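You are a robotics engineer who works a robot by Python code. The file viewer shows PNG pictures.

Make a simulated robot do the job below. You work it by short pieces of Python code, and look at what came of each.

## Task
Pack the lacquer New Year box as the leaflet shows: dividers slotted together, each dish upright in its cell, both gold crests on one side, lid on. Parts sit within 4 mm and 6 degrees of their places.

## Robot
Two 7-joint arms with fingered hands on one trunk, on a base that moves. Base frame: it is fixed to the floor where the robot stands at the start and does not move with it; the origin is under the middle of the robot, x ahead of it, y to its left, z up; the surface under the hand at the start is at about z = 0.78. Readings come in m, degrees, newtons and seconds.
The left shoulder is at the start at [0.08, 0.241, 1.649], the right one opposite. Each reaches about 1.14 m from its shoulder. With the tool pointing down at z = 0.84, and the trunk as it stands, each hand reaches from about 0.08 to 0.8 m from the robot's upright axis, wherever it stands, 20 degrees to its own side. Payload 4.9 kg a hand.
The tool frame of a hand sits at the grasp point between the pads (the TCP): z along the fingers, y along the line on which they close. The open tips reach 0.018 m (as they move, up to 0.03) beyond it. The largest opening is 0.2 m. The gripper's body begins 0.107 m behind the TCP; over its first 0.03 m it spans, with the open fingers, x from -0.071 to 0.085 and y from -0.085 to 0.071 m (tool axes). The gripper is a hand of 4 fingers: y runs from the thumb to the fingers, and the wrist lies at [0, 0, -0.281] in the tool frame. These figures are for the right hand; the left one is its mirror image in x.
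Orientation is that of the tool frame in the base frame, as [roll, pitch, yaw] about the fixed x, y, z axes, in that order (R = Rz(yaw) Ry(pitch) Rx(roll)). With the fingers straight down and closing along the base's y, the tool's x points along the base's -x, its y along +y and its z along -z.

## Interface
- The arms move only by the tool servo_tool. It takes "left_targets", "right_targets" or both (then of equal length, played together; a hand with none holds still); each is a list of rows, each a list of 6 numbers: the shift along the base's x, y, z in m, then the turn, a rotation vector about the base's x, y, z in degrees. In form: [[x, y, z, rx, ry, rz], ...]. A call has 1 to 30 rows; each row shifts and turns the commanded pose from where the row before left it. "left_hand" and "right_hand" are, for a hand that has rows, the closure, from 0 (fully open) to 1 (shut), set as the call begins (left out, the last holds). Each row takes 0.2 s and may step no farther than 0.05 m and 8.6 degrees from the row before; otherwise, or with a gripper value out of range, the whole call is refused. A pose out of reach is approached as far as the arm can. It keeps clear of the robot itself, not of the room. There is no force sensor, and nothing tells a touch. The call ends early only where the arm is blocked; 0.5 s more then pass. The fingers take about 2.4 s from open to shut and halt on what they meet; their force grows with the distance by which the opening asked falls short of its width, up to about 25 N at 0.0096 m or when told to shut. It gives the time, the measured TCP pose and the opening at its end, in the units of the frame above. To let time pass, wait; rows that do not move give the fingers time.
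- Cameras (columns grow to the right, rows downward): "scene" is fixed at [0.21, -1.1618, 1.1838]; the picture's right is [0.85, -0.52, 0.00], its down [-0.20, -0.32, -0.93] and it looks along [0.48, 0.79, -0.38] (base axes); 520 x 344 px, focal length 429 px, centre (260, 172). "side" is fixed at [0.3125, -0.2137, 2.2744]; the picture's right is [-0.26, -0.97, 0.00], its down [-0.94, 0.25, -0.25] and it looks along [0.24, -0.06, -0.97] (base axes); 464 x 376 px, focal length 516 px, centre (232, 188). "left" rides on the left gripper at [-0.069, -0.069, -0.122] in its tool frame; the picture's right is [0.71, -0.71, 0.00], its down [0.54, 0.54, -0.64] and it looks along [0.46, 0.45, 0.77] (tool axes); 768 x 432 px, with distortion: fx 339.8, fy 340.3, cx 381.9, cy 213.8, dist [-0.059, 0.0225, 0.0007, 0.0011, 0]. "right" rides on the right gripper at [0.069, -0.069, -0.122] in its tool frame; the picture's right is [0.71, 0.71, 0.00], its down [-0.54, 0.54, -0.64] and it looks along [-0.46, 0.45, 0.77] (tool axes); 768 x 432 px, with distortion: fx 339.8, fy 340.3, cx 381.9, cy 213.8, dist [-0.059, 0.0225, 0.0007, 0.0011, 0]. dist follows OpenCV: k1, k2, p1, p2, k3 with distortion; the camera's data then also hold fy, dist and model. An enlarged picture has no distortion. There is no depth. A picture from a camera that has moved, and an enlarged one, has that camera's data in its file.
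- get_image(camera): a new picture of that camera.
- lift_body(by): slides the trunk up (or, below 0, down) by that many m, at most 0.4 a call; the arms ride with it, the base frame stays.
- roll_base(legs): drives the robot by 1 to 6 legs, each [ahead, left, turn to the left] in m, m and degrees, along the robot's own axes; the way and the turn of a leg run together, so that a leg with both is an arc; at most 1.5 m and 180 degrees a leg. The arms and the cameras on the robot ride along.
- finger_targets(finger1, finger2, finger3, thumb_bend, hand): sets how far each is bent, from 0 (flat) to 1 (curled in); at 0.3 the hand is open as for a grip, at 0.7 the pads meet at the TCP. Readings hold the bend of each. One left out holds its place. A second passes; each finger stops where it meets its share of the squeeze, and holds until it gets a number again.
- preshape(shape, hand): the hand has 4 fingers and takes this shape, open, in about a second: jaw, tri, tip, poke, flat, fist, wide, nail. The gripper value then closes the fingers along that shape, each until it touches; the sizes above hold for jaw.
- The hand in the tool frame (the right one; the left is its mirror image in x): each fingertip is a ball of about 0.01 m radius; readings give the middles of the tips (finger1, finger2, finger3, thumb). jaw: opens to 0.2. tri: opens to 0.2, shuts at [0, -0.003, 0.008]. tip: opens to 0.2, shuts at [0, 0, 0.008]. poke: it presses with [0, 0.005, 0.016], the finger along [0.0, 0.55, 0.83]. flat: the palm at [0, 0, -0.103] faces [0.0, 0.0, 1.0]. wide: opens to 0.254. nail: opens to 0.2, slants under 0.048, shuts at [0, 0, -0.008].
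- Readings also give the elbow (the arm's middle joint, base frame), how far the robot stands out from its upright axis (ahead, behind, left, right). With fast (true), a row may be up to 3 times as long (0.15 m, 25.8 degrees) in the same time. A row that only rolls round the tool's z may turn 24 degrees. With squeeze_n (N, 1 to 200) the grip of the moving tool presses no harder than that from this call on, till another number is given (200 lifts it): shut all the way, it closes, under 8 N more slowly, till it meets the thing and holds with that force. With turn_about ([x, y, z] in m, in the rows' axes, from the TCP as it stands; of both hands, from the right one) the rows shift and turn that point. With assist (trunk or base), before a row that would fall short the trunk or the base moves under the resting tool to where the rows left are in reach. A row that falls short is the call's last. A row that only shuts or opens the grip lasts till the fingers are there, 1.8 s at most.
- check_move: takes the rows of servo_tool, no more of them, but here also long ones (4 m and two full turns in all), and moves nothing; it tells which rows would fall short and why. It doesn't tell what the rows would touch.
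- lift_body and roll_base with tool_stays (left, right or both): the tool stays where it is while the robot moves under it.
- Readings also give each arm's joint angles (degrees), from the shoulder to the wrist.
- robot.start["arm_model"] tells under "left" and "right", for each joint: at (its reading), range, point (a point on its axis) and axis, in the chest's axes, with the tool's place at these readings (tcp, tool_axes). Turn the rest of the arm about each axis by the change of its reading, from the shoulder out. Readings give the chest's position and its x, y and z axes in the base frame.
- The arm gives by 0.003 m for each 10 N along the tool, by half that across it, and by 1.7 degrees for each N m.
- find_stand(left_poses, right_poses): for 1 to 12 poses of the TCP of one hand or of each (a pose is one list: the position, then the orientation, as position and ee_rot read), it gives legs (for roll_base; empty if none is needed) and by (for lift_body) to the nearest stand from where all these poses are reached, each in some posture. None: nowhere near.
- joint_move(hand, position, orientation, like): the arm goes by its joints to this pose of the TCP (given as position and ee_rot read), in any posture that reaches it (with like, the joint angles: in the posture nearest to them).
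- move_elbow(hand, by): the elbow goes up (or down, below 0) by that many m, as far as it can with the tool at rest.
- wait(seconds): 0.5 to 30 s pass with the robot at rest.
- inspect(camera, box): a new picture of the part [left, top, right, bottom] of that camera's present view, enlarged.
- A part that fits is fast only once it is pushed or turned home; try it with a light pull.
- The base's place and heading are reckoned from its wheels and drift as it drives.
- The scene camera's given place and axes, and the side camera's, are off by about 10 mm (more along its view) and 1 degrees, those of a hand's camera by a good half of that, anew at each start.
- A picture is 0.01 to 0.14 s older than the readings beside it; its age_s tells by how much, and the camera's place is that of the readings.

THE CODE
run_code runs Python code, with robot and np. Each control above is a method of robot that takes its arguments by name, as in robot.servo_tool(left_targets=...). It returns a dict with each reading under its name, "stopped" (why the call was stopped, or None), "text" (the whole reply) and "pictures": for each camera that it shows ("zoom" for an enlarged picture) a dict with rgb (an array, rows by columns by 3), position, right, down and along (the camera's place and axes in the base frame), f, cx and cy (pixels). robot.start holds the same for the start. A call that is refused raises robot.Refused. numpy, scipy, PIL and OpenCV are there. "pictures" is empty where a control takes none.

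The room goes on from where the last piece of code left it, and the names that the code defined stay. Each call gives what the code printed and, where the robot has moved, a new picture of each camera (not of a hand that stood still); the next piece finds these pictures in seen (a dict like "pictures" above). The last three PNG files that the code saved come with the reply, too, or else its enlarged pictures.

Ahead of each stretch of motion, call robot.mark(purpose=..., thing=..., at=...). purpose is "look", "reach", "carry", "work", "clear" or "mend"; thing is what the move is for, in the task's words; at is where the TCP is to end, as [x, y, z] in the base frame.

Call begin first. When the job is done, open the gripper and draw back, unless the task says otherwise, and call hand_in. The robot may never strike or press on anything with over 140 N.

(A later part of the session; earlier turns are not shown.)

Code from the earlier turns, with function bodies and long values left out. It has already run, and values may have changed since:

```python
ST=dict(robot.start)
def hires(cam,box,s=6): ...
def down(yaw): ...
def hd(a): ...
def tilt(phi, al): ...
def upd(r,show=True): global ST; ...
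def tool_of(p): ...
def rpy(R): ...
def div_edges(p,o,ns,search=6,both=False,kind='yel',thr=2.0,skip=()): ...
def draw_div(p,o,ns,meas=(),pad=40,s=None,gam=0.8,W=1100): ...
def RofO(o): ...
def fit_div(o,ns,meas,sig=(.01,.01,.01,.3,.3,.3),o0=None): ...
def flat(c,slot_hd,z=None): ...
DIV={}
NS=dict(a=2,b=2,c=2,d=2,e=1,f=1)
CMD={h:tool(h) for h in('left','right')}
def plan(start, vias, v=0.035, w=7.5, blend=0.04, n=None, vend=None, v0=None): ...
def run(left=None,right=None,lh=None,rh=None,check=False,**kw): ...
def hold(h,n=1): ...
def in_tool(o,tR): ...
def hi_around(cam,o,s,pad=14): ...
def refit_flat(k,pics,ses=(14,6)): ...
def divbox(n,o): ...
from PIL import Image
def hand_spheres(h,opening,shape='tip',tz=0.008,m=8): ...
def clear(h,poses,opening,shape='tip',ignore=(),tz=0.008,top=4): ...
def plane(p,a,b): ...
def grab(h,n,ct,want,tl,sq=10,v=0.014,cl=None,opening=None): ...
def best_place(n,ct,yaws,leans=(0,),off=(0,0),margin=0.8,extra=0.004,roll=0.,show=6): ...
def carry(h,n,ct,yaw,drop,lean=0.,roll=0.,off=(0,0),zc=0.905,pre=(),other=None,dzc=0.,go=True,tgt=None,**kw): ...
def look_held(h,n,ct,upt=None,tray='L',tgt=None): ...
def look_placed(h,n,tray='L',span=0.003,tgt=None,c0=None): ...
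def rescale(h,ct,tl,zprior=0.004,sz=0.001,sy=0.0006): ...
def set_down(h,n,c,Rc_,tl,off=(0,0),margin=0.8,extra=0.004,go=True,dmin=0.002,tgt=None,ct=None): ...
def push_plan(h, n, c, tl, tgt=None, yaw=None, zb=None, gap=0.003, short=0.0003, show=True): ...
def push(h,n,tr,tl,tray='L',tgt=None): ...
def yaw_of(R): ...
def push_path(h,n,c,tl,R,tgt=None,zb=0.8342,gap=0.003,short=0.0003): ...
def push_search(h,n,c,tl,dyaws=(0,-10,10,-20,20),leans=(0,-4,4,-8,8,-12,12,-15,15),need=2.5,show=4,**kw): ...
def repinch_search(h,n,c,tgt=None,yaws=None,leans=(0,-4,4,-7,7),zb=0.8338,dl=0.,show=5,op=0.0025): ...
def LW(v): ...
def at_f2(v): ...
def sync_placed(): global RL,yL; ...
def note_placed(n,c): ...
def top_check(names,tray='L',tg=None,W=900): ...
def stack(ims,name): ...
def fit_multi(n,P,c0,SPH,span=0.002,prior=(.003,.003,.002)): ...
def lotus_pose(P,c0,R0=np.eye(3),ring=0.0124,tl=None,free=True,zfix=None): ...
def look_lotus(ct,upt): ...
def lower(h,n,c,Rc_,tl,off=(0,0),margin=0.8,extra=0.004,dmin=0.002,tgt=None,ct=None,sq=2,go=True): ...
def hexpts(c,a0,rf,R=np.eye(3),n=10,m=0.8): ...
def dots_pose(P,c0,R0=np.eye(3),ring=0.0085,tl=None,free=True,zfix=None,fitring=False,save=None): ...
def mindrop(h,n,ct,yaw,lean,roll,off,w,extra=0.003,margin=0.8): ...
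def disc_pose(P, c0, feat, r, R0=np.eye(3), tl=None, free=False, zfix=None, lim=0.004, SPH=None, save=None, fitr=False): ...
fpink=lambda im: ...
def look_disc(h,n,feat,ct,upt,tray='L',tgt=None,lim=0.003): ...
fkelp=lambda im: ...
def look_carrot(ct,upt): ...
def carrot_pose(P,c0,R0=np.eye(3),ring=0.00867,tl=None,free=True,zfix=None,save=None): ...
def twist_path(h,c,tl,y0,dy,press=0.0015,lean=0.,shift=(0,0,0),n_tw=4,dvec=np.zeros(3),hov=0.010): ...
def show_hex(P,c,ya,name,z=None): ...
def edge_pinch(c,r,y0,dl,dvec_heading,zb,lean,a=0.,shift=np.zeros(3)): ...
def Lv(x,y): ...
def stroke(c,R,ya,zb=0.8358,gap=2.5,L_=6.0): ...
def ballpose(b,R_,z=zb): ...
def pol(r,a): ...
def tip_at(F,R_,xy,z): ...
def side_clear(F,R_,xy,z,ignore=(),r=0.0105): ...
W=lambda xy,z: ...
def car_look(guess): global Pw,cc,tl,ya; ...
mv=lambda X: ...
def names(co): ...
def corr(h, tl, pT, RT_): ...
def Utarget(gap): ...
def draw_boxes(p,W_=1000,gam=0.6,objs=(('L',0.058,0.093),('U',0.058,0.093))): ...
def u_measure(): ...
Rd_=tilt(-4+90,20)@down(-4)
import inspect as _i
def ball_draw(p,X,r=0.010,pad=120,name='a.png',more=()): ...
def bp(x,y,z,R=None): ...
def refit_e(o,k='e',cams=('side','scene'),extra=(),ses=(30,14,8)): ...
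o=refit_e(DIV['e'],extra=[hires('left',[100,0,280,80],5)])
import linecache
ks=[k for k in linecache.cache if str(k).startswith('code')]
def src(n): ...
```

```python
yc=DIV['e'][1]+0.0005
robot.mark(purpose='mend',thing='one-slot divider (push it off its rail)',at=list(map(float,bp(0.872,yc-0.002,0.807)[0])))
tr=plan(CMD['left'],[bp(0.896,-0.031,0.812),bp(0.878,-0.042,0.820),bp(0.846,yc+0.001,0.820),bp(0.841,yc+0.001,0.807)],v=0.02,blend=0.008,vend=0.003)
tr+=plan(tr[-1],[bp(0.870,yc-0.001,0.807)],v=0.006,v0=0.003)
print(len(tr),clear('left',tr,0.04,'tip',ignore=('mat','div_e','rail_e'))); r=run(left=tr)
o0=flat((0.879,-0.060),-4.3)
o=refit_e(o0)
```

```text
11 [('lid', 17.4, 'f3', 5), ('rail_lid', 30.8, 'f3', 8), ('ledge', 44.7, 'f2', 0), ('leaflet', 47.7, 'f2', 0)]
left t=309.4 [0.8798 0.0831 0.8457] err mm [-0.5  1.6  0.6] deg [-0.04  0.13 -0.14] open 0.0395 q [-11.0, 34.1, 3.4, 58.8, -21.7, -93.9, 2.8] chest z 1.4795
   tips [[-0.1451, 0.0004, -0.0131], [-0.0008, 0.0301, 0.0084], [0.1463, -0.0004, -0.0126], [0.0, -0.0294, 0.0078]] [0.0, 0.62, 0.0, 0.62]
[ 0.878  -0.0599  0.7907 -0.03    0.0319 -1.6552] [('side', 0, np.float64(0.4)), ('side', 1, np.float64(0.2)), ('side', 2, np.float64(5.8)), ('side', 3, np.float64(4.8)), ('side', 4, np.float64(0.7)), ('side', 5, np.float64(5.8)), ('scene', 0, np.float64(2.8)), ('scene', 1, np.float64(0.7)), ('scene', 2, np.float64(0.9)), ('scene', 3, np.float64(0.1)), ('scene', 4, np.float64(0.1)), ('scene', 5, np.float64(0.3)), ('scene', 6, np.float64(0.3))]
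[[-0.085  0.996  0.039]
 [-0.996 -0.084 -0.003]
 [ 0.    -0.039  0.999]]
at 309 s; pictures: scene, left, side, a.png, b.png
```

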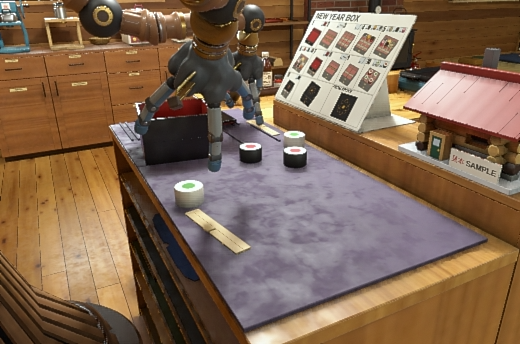

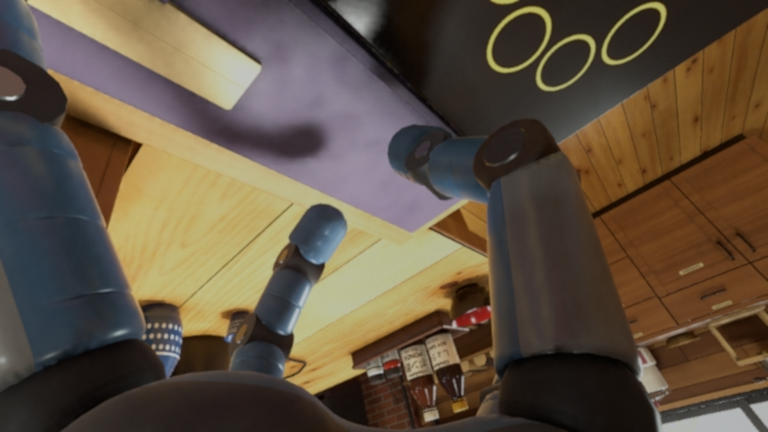

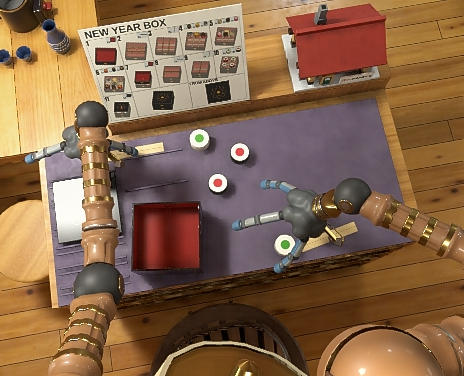

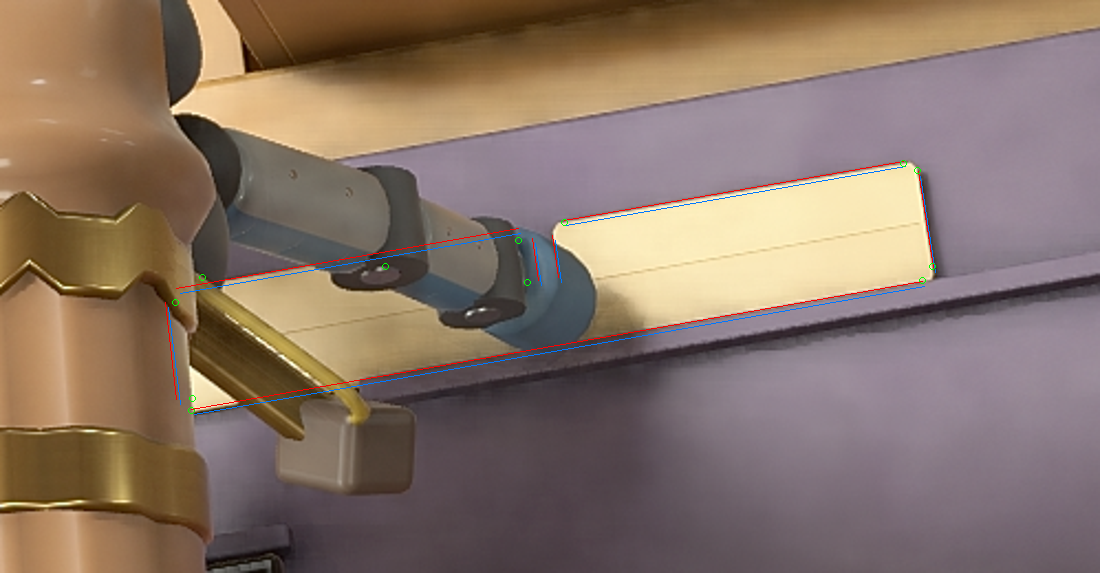

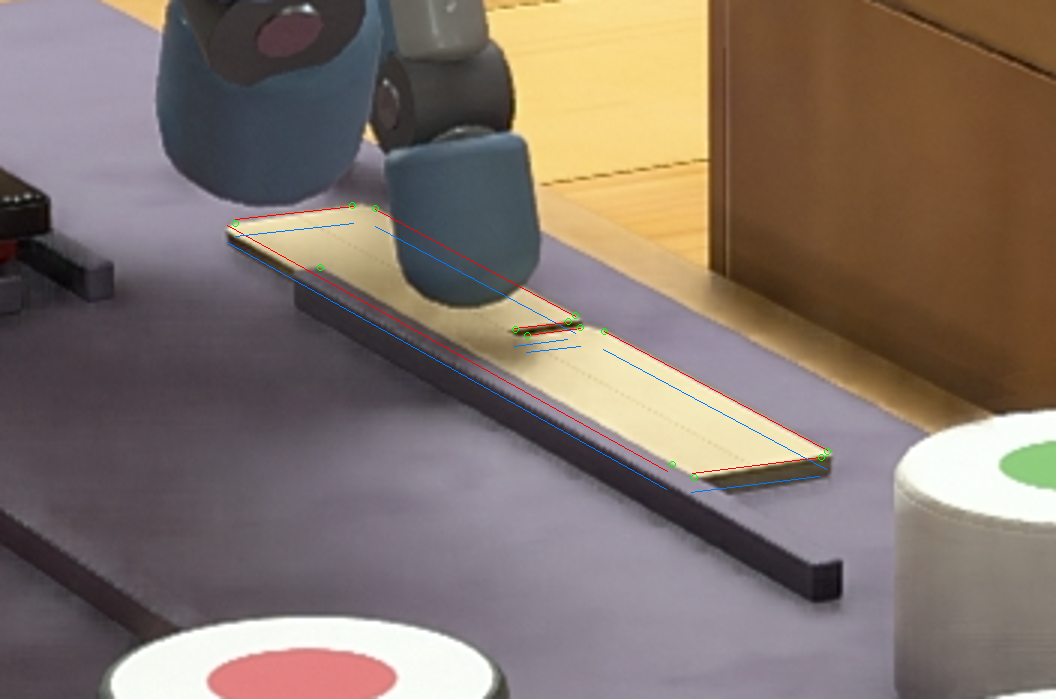

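```python
DIV['e']=flat((0.8782,-0.0599),-4.85); divbox('div_e',DIV['e'])
robot.mark(purpose='work',thing='one-slot divider (slide it to a free patch)',at=list(map(float,bp(0.903,-0.009,0.7975)[0])))
tr=plan(CMD['left'],[bp(0.8765,-0.0605,0.805),bp(0.877,-0.0605,0.7975)],v=0.006,blend=0.002,v0=0.003,vend=0.002)
tr+=plan(tr[-1],[bp(0.888,-0.038,0.7975)],v=0.006,v0=0.002)
print(len(tr)); r=run(left=tr)
o0=flat((0.888,-0.040),-4.8)
ps=hi_around('side',o0,6,pad=20); psc=hi_around('scene',o0,6,pad=20); plh=hires('left',[0,0,400,200],3)
draw_div(ps,o0,1,pad=80).save('a.png'); draw_div(psc,o0,1,pad=80).save('b.png'); draw_div(plh,o0,1,pad=80).save('c.png')
```

```text
8
left t=311.5 [0.8982 0.1048 0.8365] err mm [-0.1  1.5  0.9] deg [-0.97  0.13 -0.3 ] open 0.0395 q [-8.7, 36.9, 3.8, 52.8, -21.3, -90.0, 1.5] chest z 1.4795
   tips [[-0.1468, 0.0, -0.0135], [-0.0008, 0.0301, 0.0084], [0.1463, -0.0004, -0.0126], [0.0, -0.0294, 0.0078]] [0.0, 0.62, 0.0, 0.62]
at 312 s; pictures: scene, left, side, a.png, b.png, c.png
```

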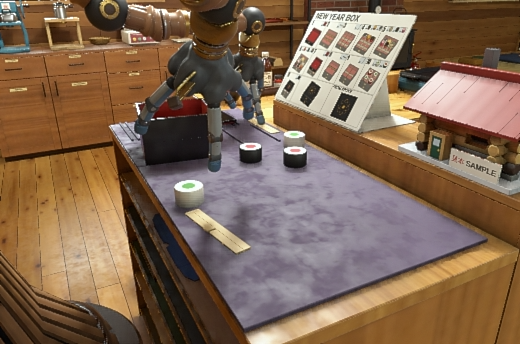

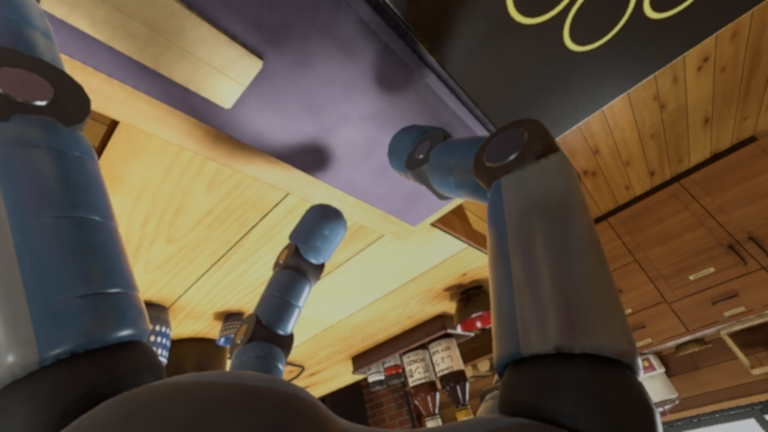

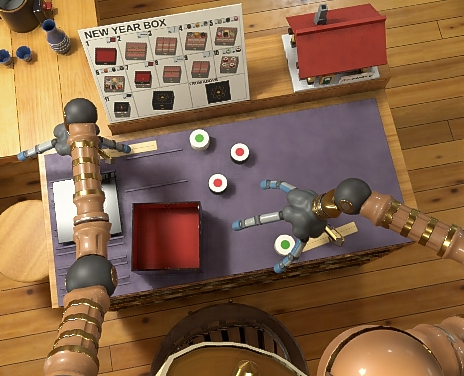

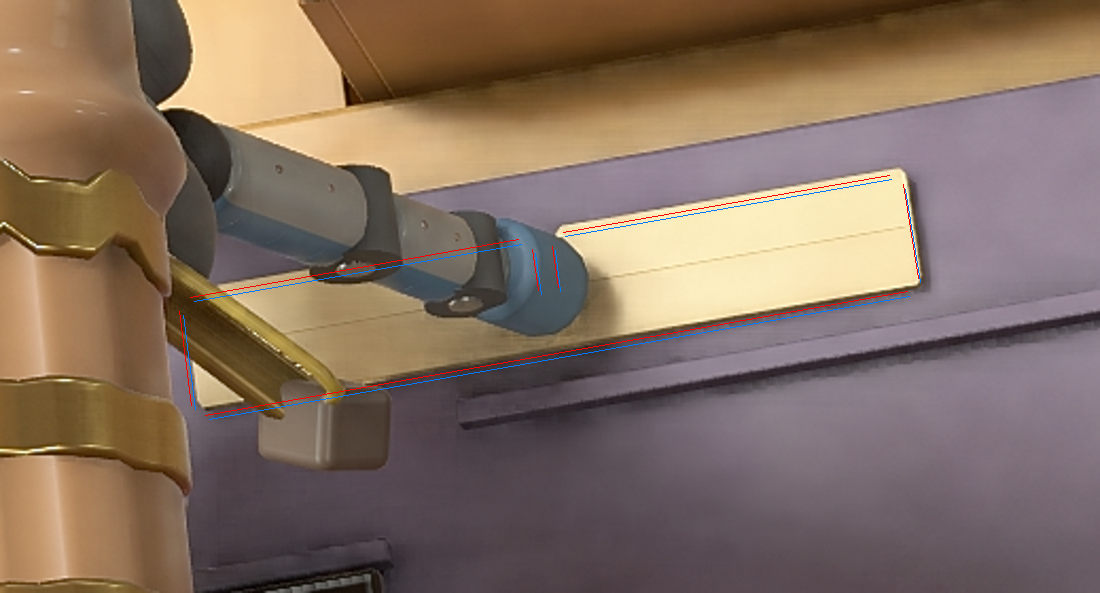

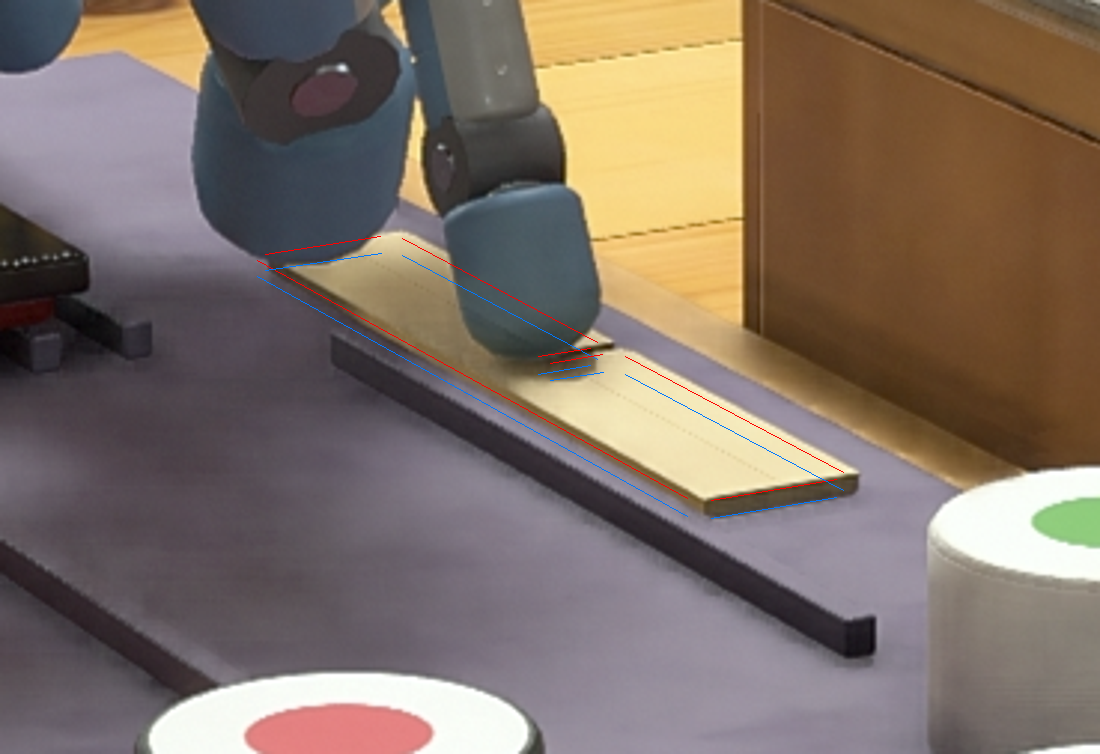

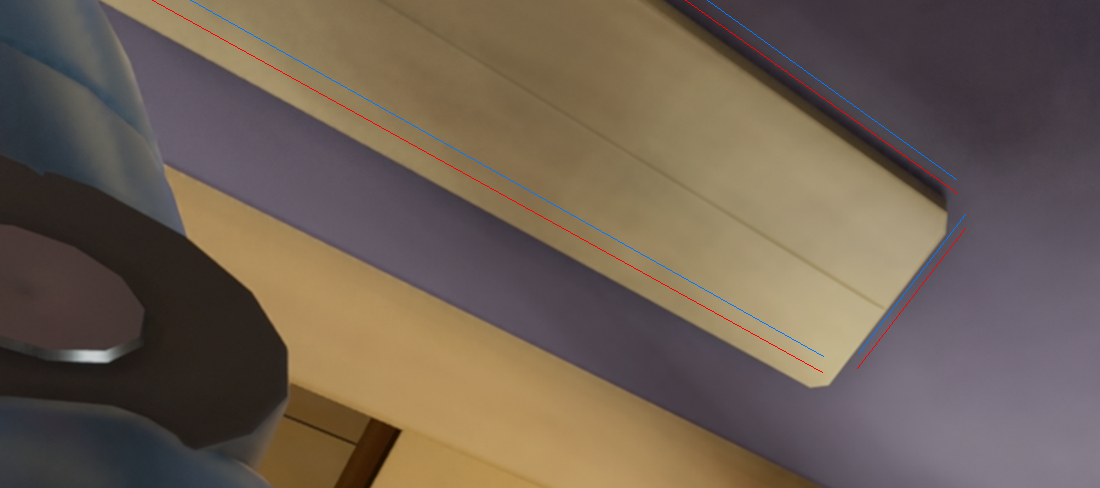

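```python
DIV['e']=flat((0.8895,-0.0405),-4.8); DIV['e']=refit_flat('e',[ps,psc],(10,5)); print(DIV['e'])
d=np.array([0.902,-0.0105])-DIV['e'][:2]; print(d)
run(left=plan(CMD['left'],[(CMD['left'][0]+np.r_[d,0],Rd_)],v=0.007,v0=0.003,vend=0.002))
DIV['e'][:2]+=d
ps=hi_around('side',DIV['e'],6,pad=20); psc=hi_around('scene',DIV['e'],6,pad=20); plh=hires('left',[0,0,400,200],3)
DIV['e']=refit_flat('e',[ps,psc],(12,5)); o0=DIV['e']; print(o0,np.degrees(o0[5])+90)
draw_div(ps,o0,1,pad=80).save('a.png'); draw_div(psc,o0,1,pad=80).save('b.png'); draw_div(plh,o0,1,pad=80).save('c.png')
```

```text
e moved [-0.3 -0.8  0.7] -0.14 n 10 res 0.33
[ 0.8892 -0.0413  0.7902 -0.0001 -0.0001 -1.6569]
[0.0128 0.0308]
left t=313.2 [0.9108 0.1356 0.8366] err mm [-0.3  1.5  1.1] deg [-0.72  0.04 -0.26] open 0.0395 q [-6.2, 38.7, 3.8, 49.8, -21.5, -88.0, -0.4] chest z 1.4795
   tips [[-0.1468, 0.0, -0.0135], [-0.0008, 0.0301, 0.0084], [0.1463, -0.0004, -0.0126], [0.0, -0.0294, 0.0078]] [0.0, 0.62, 0.0, 0.62]
e moved [0.1 0.5 0. ] -0.08 n 8 res 0.39
[ 0.9021 -0.01    0.7902  0.     -0.0001 -1.6584] -5.016474425741023
at 313 s; pictures: scene, left, side, a.png, b.png, c.png
```

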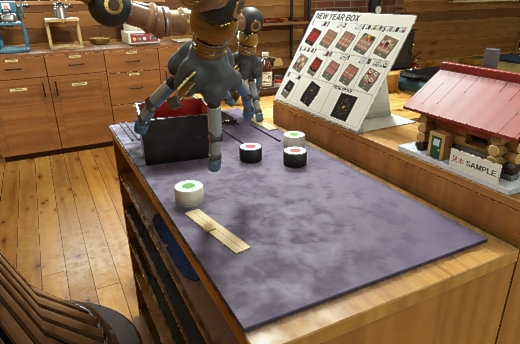

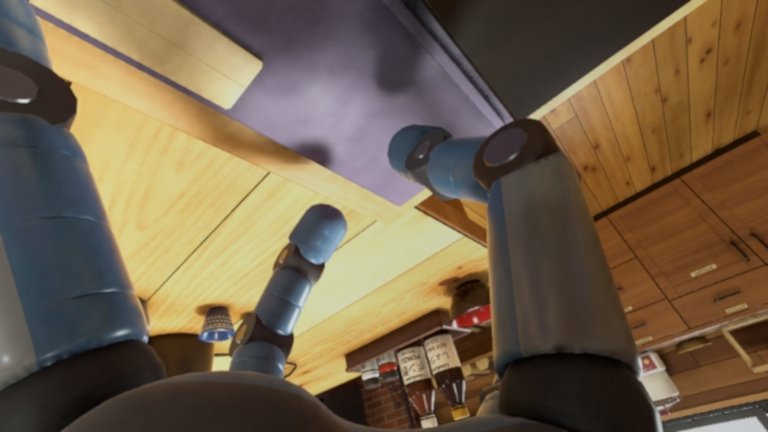

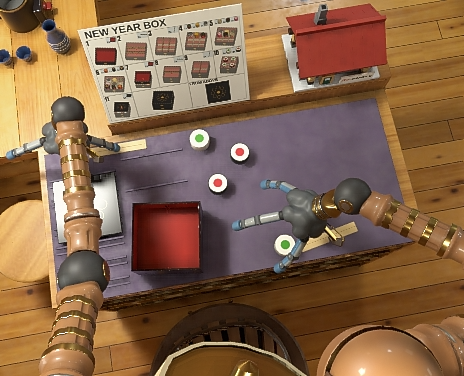

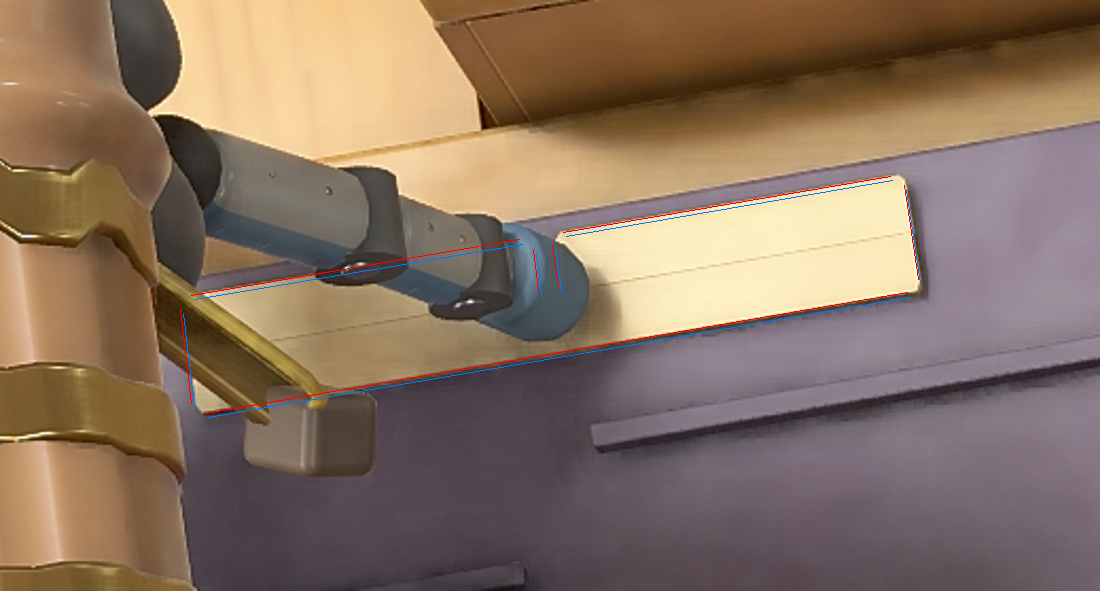

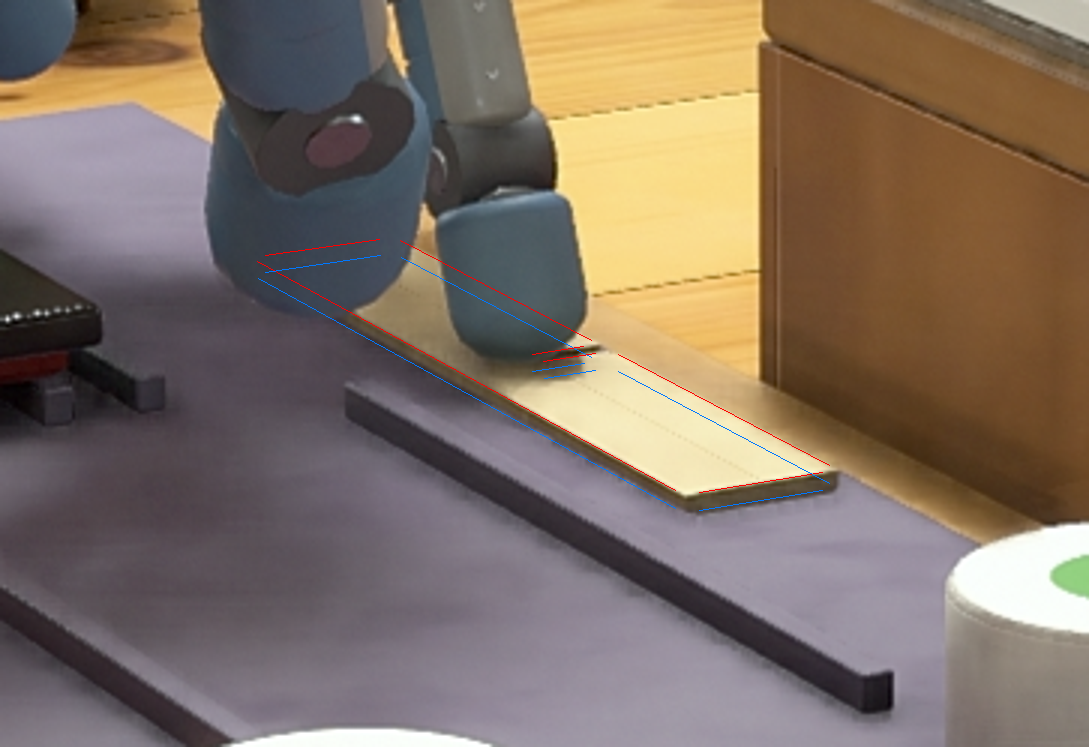

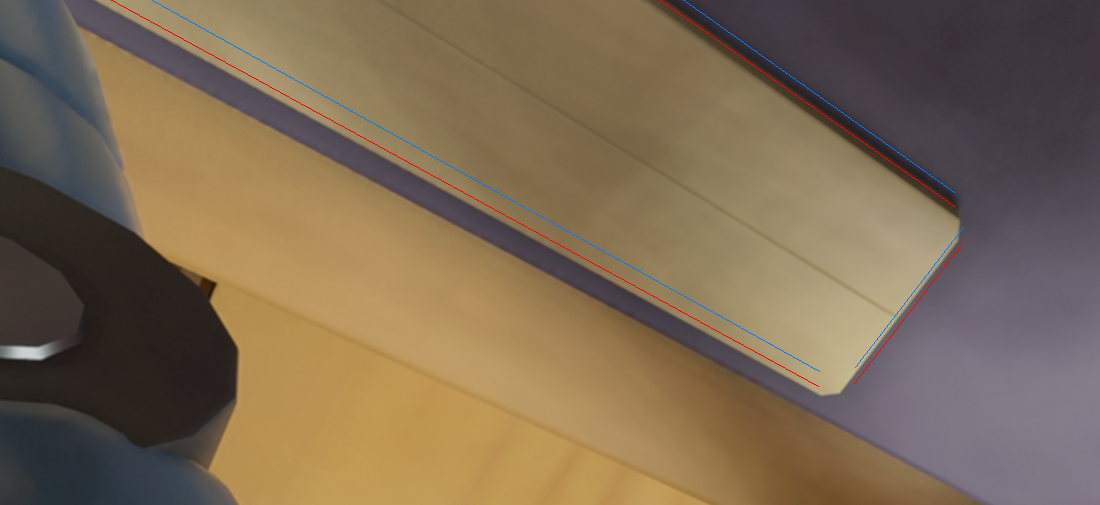

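```python
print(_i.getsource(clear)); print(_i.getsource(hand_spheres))
for dx in (0,-0.002,-0.004):
  for dy in (0,0.006):
    c=DIV['e'][:3]+[dx,dy,0]; Pe=(np.r_[(c+hd(85)*0.041)[:2],0.7876],down(-5))
    print(dx,dy,Pe[0],clear('left',[(Pe[0]+[0,0,z],Pe[1]) for z in (0,0.02,0.05)],0.04,'nail',ignore=('mat','div_e')),clear('left',[Pe],0.024,'nailin',ignore=('mat','div_e')))
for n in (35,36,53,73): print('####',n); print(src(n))
```

```text
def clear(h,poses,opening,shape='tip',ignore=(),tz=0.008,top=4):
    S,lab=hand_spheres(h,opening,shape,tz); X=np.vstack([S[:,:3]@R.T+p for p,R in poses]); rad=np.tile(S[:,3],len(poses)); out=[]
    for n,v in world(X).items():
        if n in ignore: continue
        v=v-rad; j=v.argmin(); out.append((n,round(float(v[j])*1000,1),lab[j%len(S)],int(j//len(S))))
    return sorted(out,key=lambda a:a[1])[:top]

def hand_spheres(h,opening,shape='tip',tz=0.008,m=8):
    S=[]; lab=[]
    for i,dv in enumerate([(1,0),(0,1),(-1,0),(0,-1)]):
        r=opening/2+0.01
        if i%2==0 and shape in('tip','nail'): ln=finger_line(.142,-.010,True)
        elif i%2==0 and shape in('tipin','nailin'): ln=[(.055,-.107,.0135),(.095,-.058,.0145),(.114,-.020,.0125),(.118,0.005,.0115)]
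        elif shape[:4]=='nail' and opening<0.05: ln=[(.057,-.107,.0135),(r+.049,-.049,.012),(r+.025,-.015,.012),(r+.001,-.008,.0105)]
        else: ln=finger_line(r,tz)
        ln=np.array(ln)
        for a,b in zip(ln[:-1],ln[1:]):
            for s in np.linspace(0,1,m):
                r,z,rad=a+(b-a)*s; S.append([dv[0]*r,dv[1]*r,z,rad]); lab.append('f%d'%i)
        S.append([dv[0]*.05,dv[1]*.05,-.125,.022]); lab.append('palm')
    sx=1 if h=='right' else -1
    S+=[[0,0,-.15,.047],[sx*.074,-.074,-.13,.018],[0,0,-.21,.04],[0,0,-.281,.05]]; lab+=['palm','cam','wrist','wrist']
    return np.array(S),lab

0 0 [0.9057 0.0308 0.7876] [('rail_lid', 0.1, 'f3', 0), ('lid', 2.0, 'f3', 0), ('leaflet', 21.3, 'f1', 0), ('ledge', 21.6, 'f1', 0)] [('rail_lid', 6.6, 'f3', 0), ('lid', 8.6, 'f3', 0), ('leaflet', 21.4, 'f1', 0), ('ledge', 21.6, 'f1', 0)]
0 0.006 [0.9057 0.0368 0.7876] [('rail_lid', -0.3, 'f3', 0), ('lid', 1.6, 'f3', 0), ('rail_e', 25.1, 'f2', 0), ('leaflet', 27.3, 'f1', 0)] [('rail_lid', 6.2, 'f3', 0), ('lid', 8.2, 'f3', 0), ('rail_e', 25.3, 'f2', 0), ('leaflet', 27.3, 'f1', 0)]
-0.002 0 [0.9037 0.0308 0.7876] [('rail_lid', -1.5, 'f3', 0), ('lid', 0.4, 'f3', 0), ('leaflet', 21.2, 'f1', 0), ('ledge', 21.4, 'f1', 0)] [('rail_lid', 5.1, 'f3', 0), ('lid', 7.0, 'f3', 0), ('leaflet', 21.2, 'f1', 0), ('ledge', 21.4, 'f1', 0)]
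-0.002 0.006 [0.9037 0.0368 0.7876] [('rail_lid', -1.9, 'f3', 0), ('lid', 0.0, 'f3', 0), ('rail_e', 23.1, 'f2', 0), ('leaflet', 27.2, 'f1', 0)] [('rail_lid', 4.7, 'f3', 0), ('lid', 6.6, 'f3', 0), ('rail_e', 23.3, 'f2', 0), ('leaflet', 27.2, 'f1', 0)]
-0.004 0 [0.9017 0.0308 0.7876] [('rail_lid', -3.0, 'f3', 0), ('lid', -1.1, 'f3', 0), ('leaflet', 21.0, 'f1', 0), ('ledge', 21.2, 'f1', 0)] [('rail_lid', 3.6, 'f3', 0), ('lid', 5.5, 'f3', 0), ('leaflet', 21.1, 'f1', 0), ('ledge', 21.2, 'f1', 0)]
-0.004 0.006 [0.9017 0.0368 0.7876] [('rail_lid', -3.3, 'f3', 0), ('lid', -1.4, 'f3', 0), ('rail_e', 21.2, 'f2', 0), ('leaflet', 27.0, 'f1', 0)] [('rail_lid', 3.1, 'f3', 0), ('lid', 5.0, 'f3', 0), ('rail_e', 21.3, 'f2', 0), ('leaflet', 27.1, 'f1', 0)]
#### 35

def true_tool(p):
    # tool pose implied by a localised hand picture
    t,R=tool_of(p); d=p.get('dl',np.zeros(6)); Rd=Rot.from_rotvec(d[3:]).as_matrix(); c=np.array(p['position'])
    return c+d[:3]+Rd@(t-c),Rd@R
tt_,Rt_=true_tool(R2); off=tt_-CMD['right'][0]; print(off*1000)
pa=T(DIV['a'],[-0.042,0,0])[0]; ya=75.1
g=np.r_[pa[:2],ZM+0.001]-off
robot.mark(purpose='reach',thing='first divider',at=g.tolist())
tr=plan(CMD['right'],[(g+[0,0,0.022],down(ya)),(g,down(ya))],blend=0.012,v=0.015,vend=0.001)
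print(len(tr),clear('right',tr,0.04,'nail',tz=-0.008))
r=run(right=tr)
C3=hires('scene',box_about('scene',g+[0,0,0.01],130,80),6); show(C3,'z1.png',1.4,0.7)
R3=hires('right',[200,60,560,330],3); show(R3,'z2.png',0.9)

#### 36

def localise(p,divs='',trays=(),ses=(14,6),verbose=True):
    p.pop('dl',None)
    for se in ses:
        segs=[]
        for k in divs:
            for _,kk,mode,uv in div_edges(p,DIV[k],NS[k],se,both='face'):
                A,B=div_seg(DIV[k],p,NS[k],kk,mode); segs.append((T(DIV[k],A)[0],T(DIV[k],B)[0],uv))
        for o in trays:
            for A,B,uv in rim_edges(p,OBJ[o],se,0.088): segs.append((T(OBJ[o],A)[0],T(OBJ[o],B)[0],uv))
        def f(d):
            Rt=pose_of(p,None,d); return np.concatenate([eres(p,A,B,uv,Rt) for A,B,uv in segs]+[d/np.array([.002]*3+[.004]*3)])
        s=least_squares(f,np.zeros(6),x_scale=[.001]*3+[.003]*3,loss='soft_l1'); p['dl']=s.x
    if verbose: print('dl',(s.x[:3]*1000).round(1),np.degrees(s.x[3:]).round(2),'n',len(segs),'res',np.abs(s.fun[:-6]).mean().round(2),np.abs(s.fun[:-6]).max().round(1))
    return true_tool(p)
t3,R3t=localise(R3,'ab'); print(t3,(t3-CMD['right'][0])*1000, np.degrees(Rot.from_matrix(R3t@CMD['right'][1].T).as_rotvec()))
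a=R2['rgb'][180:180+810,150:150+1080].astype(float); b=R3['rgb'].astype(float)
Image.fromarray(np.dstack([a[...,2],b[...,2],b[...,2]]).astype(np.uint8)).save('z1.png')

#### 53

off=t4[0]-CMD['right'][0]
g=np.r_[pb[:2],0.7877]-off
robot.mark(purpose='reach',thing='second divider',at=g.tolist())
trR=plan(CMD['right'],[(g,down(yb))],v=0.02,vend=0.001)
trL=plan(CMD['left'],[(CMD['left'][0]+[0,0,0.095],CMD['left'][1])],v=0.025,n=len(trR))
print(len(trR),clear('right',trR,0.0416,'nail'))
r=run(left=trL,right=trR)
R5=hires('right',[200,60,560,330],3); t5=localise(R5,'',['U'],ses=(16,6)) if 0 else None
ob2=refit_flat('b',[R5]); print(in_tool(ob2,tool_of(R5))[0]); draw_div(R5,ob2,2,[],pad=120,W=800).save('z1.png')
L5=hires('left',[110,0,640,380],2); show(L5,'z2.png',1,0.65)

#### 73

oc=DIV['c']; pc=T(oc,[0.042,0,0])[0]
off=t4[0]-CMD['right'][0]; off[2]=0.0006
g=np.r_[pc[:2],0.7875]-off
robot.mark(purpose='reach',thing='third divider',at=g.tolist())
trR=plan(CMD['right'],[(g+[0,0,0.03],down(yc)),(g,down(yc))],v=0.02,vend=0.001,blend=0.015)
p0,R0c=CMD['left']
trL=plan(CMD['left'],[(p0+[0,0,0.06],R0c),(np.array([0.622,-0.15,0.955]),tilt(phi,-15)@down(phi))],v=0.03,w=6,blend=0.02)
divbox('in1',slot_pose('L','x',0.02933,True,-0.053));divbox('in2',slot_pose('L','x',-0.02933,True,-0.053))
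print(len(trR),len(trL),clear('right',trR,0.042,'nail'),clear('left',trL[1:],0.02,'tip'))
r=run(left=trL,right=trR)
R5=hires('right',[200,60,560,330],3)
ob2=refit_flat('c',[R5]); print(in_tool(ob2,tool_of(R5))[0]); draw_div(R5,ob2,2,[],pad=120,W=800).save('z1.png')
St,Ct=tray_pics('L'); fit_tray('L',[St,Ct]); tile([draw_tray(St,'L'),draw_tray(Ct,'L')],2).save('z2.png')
at 313 s; pictures: none, as the robot has not moved
```

```python
divbox('div_e',DIV['e']); ye=np.degrees(DIV['e'][5])+90
Pe=(np.r_[(DIV['e'][:3]+hd(ye+90)*0.041)[:2],0.7876],down(ye))
p0=CMD['left'][0]; up=(p0+[0,-0.004,0.026],Rd_)
hov=(Pe[0]+[0,0,0.022],Pe[1])
tr=plan(up,[(Pe[0]+[0,0.02,0.062],tilt(86,5)@Pe[1]),hov],v=0.02,w=5,blend=0.02,vend=0.003)
ops=np.clip(0.2-np.arange(1,len(tr)+1)*0.2*0.2/2.4,0.037,1)
print(len(tr),clear('left',[up],0.2,'nail',ignore=('div_e',)),[clear('left',[p],o_,'nail',top=1)[0][:2] for p,o_ in zip(tr,ops)],clear('right',[CMD['right']],0.2,'tip'))
robot.mark(purpose='reach',thing='one-slot divider',at=Pe[0].tolist())
run(left=plan(CMD['left'],[up],v=0.014,v0=0.004,vend=0.006))
upd(robot.preshape(shape='nail',hand='left')); upd(robot.preshape(shape='tip',hand='right'))
print(ST['left_opening'],ST['right_opening'])
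ps=hi_around('side',DIV['e'],6,pad=20); psc=hi_around('scene',DIV['e'],6,pad=20)
DIV['e']=refit_flat('e',[ps,psc],(12,5)); draw_div(ps,DIV['e'],1,pad=80).save('a.png')
```

```text
8 [('mat', 22.4, 'f2', 0), ('lid', 33.9, 'f3', 0), ('rail_e', 34.7, 'f2', 0), ('ledge', 43.0, 'f2', 0)] [('div_e', 21.5), ('div_e', 27.0), ('lid', 26.7), ('lid', 23.6), ('lid', 15.7), ('lid', 8.3), ('rail_lid', 6.6), ('mat', 2.8)] [('G1', 51.8, 'f3', 0), ('mat', 77.9, 'f3', 0), ('div_f', 80.1, 'f3', 0), ('U', 129.3, 'f1', 0)]
left t=314.3 [0.9125 0.1313 0.8611] err mm [ 1.4  1.2 -0.5] deg [-0.12  0.06 -0.13] open 0.0395 q [-6.6, 38.4, 3.5, 53.6, -22.0, -91.5, -0.9] chest z 1.4795
   tips [[-0.1432, 0.0, -0.0097], [-0.0008, 0.0301, 0.0084], [0.1463, -0.0004, -0.0126], [0.0, -0.0294, 0.0078]] [0.0, 0.62, 0.0, 0.62]
0.1988 0.1991
e moved [-0.7  2.9  1.1] -0.16 n 10 res 0.84
at 316 s; pictures: scene, left, side, a.png
```

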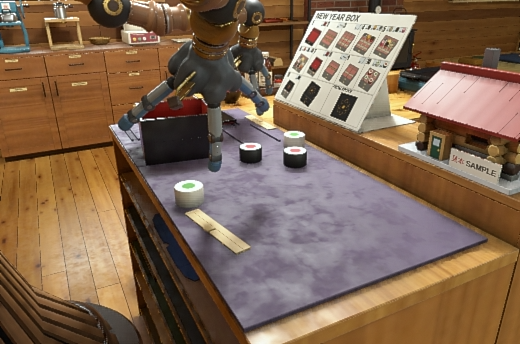

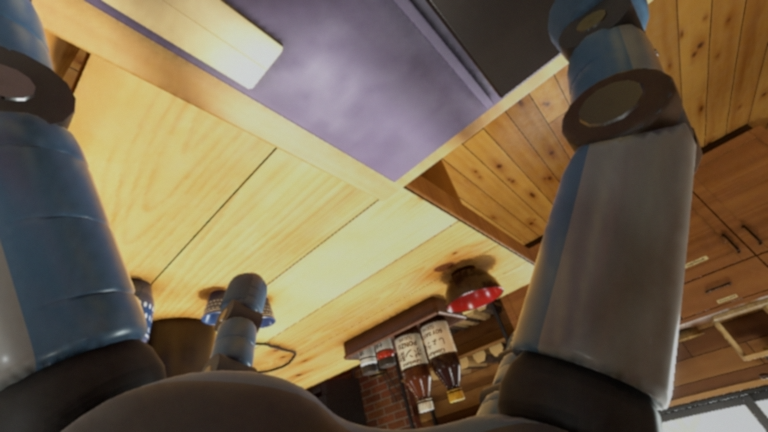

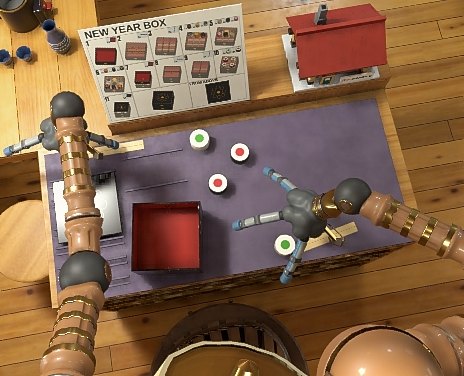

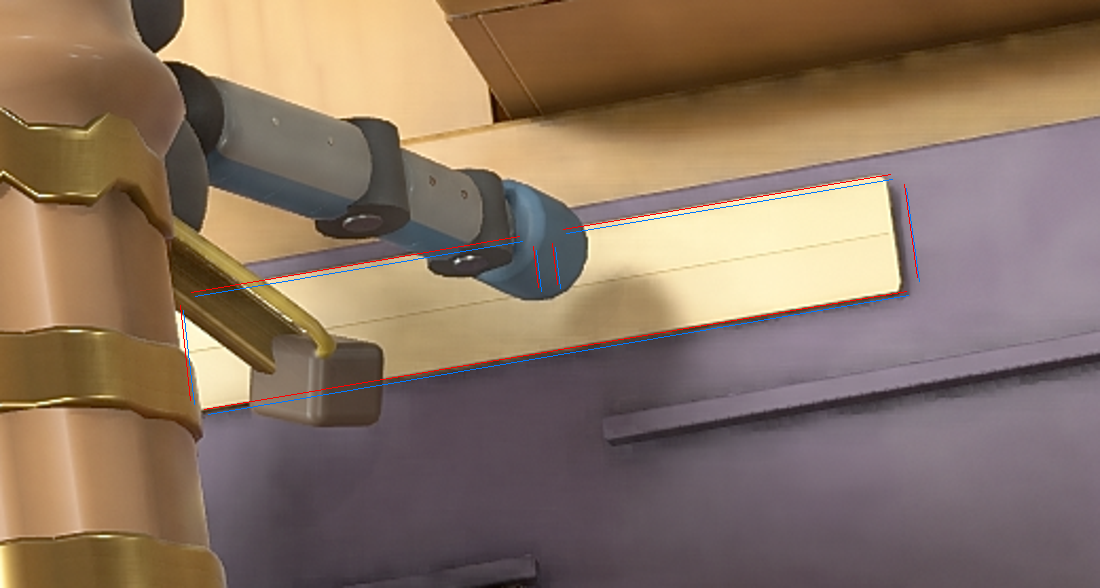

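```python
DIV['e']=flat((0.9022,-0.0035),-5.1)
DIV['e']=refit_flat('e',[ps,psc],(10,5)); print(DIV['e']); draw_div(ps,DIV['e'],1,pad=80).save('a.png')
divbox('div_e',DIV['e']); ye=np.degrees(DIV['e'][5])+90
Pe=(np.r_[(DIV['e'][:3]+hd(ye+90)*0.041)[:2],0.7876],down(ye)); print(Pe[0],ye)
print(clear('left',[Pe],0.037,'nail',ignore=('mat','div_e')))
hov=(Pe[0]+[0.0005,-0.001,0.020],Pe[1])
tr=plan(CMD['left'],[(Pe[0]+[0,0.02,0.066],tilt(86,5)@Pe[1]),hov],v=0.014,w=4,blend=0.02,vend=0.003)
ops=np.clip(0.2-np.arange(0,len(tr))*0.2*0.2/2.4,0.037,1)
print(len(tr),[clear('left',[p],o_,'nail',top=1)[0][:2] for p,o_ in zip(tr,ops)])
run(left=tr,right=hold('right'),lh=0.815,rh=0.88)
L9=hires('left',[60,0,640,400],2); ob=refit_flat('e',[L9],(20,8)); print(in_tool(ob,tool_of(L9))[0]*1000,rpy(in_tool(ob,tool_of(L9))[1]))
draw_div(L9,ob,1,[],pad=200,W=1000).save('b.png')
```

```text
e moved [0.1 0.6 0.7] 0.01 n 11 res 0.19
[ 0.9023 -0.0029  0.7902  0.0001  0.0001 -1.6596]
[0.906  0.0379 0.7876] -5.086470167203018
[('rail_lid', 1.1, 'f3', 0), ('lid', 3.0, 'f3', 0), ('rail_e', 25.1, 'f2', 0), ('leaflet', 28.3, 'f1', 0)]
10 [('div_e', 22.2), ('div_e', 27.3), ('lid', 29.8), ('lid', 28.3), ('lid', 25.9), ('lid', 19.9), ('lid', 14.2), ('rail_lid', 13.7), ('mat', 6.7), ('lid', 9.7)]
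left t=318.8 [0.9066 0.0388 0.8084] err mm [0.2 1.8 0.8] deg [ 0.13  0.1  -0.01] open 0.0496 q [-9.2, 40.0, 10.4, 46.1, -6.6, -85.6, -3.3] chest z 1.4795
   tips [[-0.1456, 0.0001, -0.0132], [-0.0001, 0.0297, -0.0066], [0.1463, -0.0004, -0.0126], [0.0003, -0.0376, -0.001]] [0.0, 0.67, 0.0, 0.53]
right t=318.8 [ 0.5268 -0.3822  0.9492] err mm [ 2.6 -0.5  2.9] deg [ 0.1  -0.27 -0.17] open 0.0435 q [93.1, 69.2, -124.9, 125.8, 79.0, -51.4, -51.4] chest z 1.4795
   tips [[0.1457, 0.0001, -0.0131], [0.0006, 0.0259, 0.0081], [-0.1464, -0.0004, -0.0123], [-0.0002, -0.0378, 0.0088]] [0.0, 0.63, 0.0, 0.59]
e moved [ 0.6 -0.4  0.2] -0.16 n 6 res 0.24
[-42.2393   0.0636  17.7758] [-179.8813    0.1048 -179.8559]
at 319 s; pictures: scene, right, left, side, a.png, b.png
```

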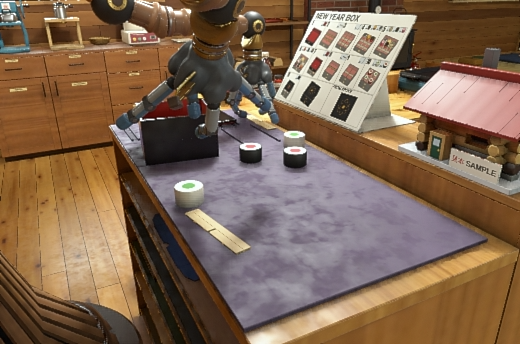

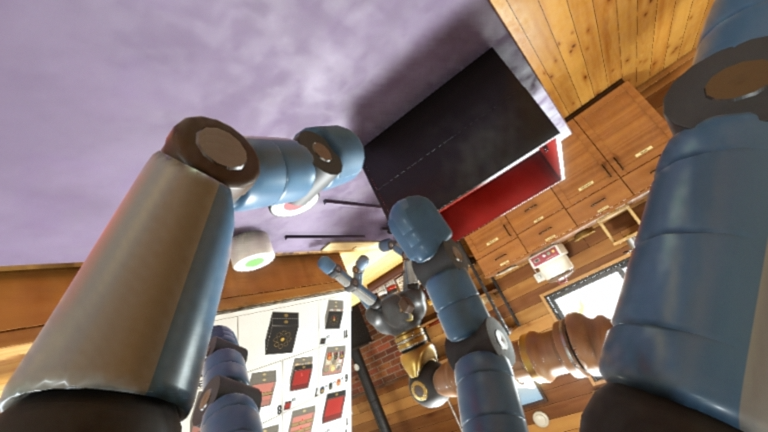

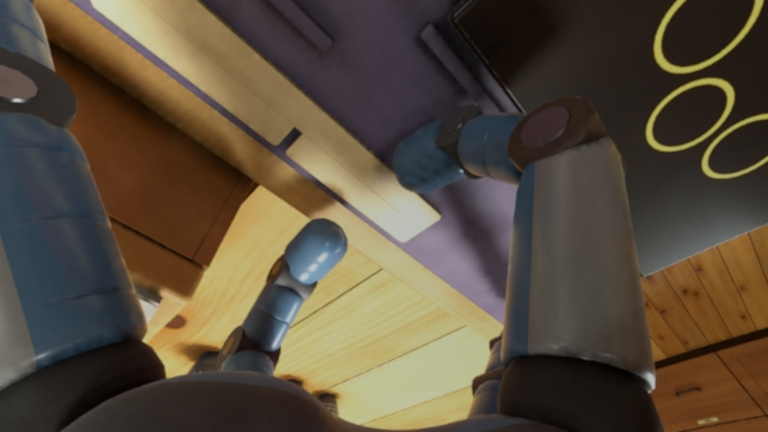

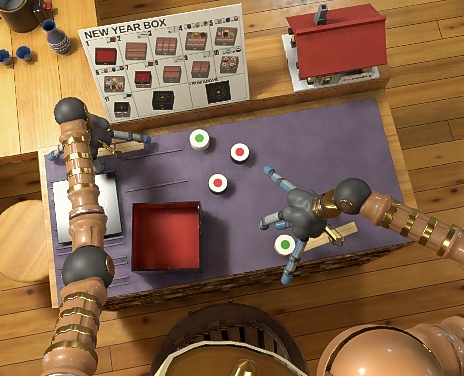

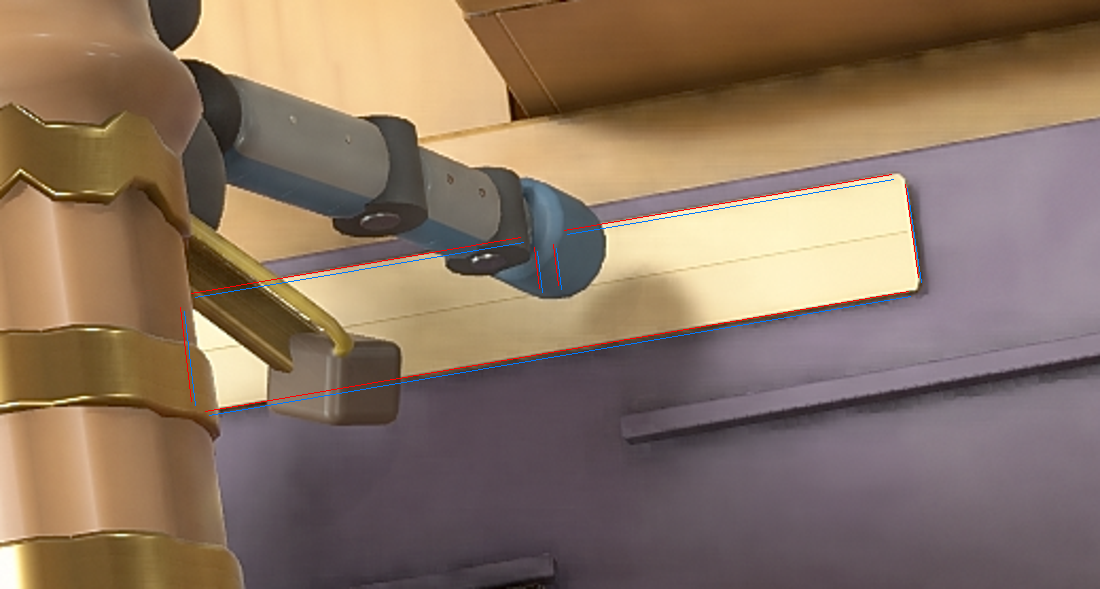

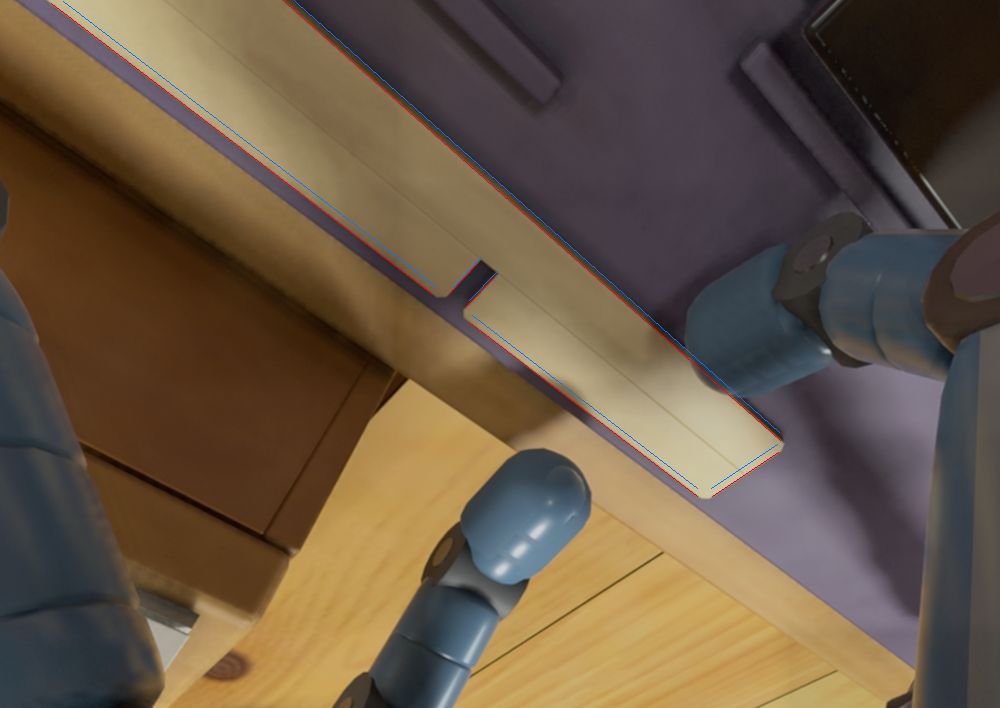

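```python
r=robot.get_image(camera='left'); print({k:r[k] for k in r if k.startswith('left_') and ('open' in k or 'tips' in k)})
DIV['e']=ob
g=(CMD['left'][0]+[-0.0003,0.0,-0.0203],CMD['left'][1])
run(left=plan(CMD['left'],[g],v=0.008,v0=0.003,vend=0.0015))
L9=hires('left',[60,0,640,400],2); ob=refit_flat('e',[L9],(12,6)); g_=in_tool(ob,tool_of(L9)); print(g_[0]*1000,rpy(g_[1]))
draw_div(L9,ob,1,[],pad=200,W=1000).save('a.png')
Rr=hires('right',[305,215,405,275],6); Image.fromarray(Rr['rgb']).resize((1000,600)).save('b.png')
Cx=hires('scene',[230,100,295,140],6); Image.fromarray(Cx['rgb']).resize((1040,640)).save('c.png')
```

```text
{}
left t=320.5 [0.9068 0.038  0.789 ] err mm [0.6 1.  1.7] deg [-0.02  0.14  0.06] open 0.0385 q [-8.9, 40.9, 10.2, 41.7, -6.7, -82.2, -3.0] chest z 1.4792
   tips [[-0.1456, 0.0001, -0.0132], [-0.0001, 0.0279, -0.01], [0.142, 0.0002, -0.0103], [-0.0003, -0.0281, -0.009]] [0.0, 0.69, 0.0, 0.57]
e moved [ 0.5 -0.4 -0.5] 0.14 n 6 res 0.32
[-41.7156   0.2837  -0.9442] [-179.8675   -0.0338 -179.9151]
at 320 s; pictures: scene, left, side, a.png, b.png, c.png
```

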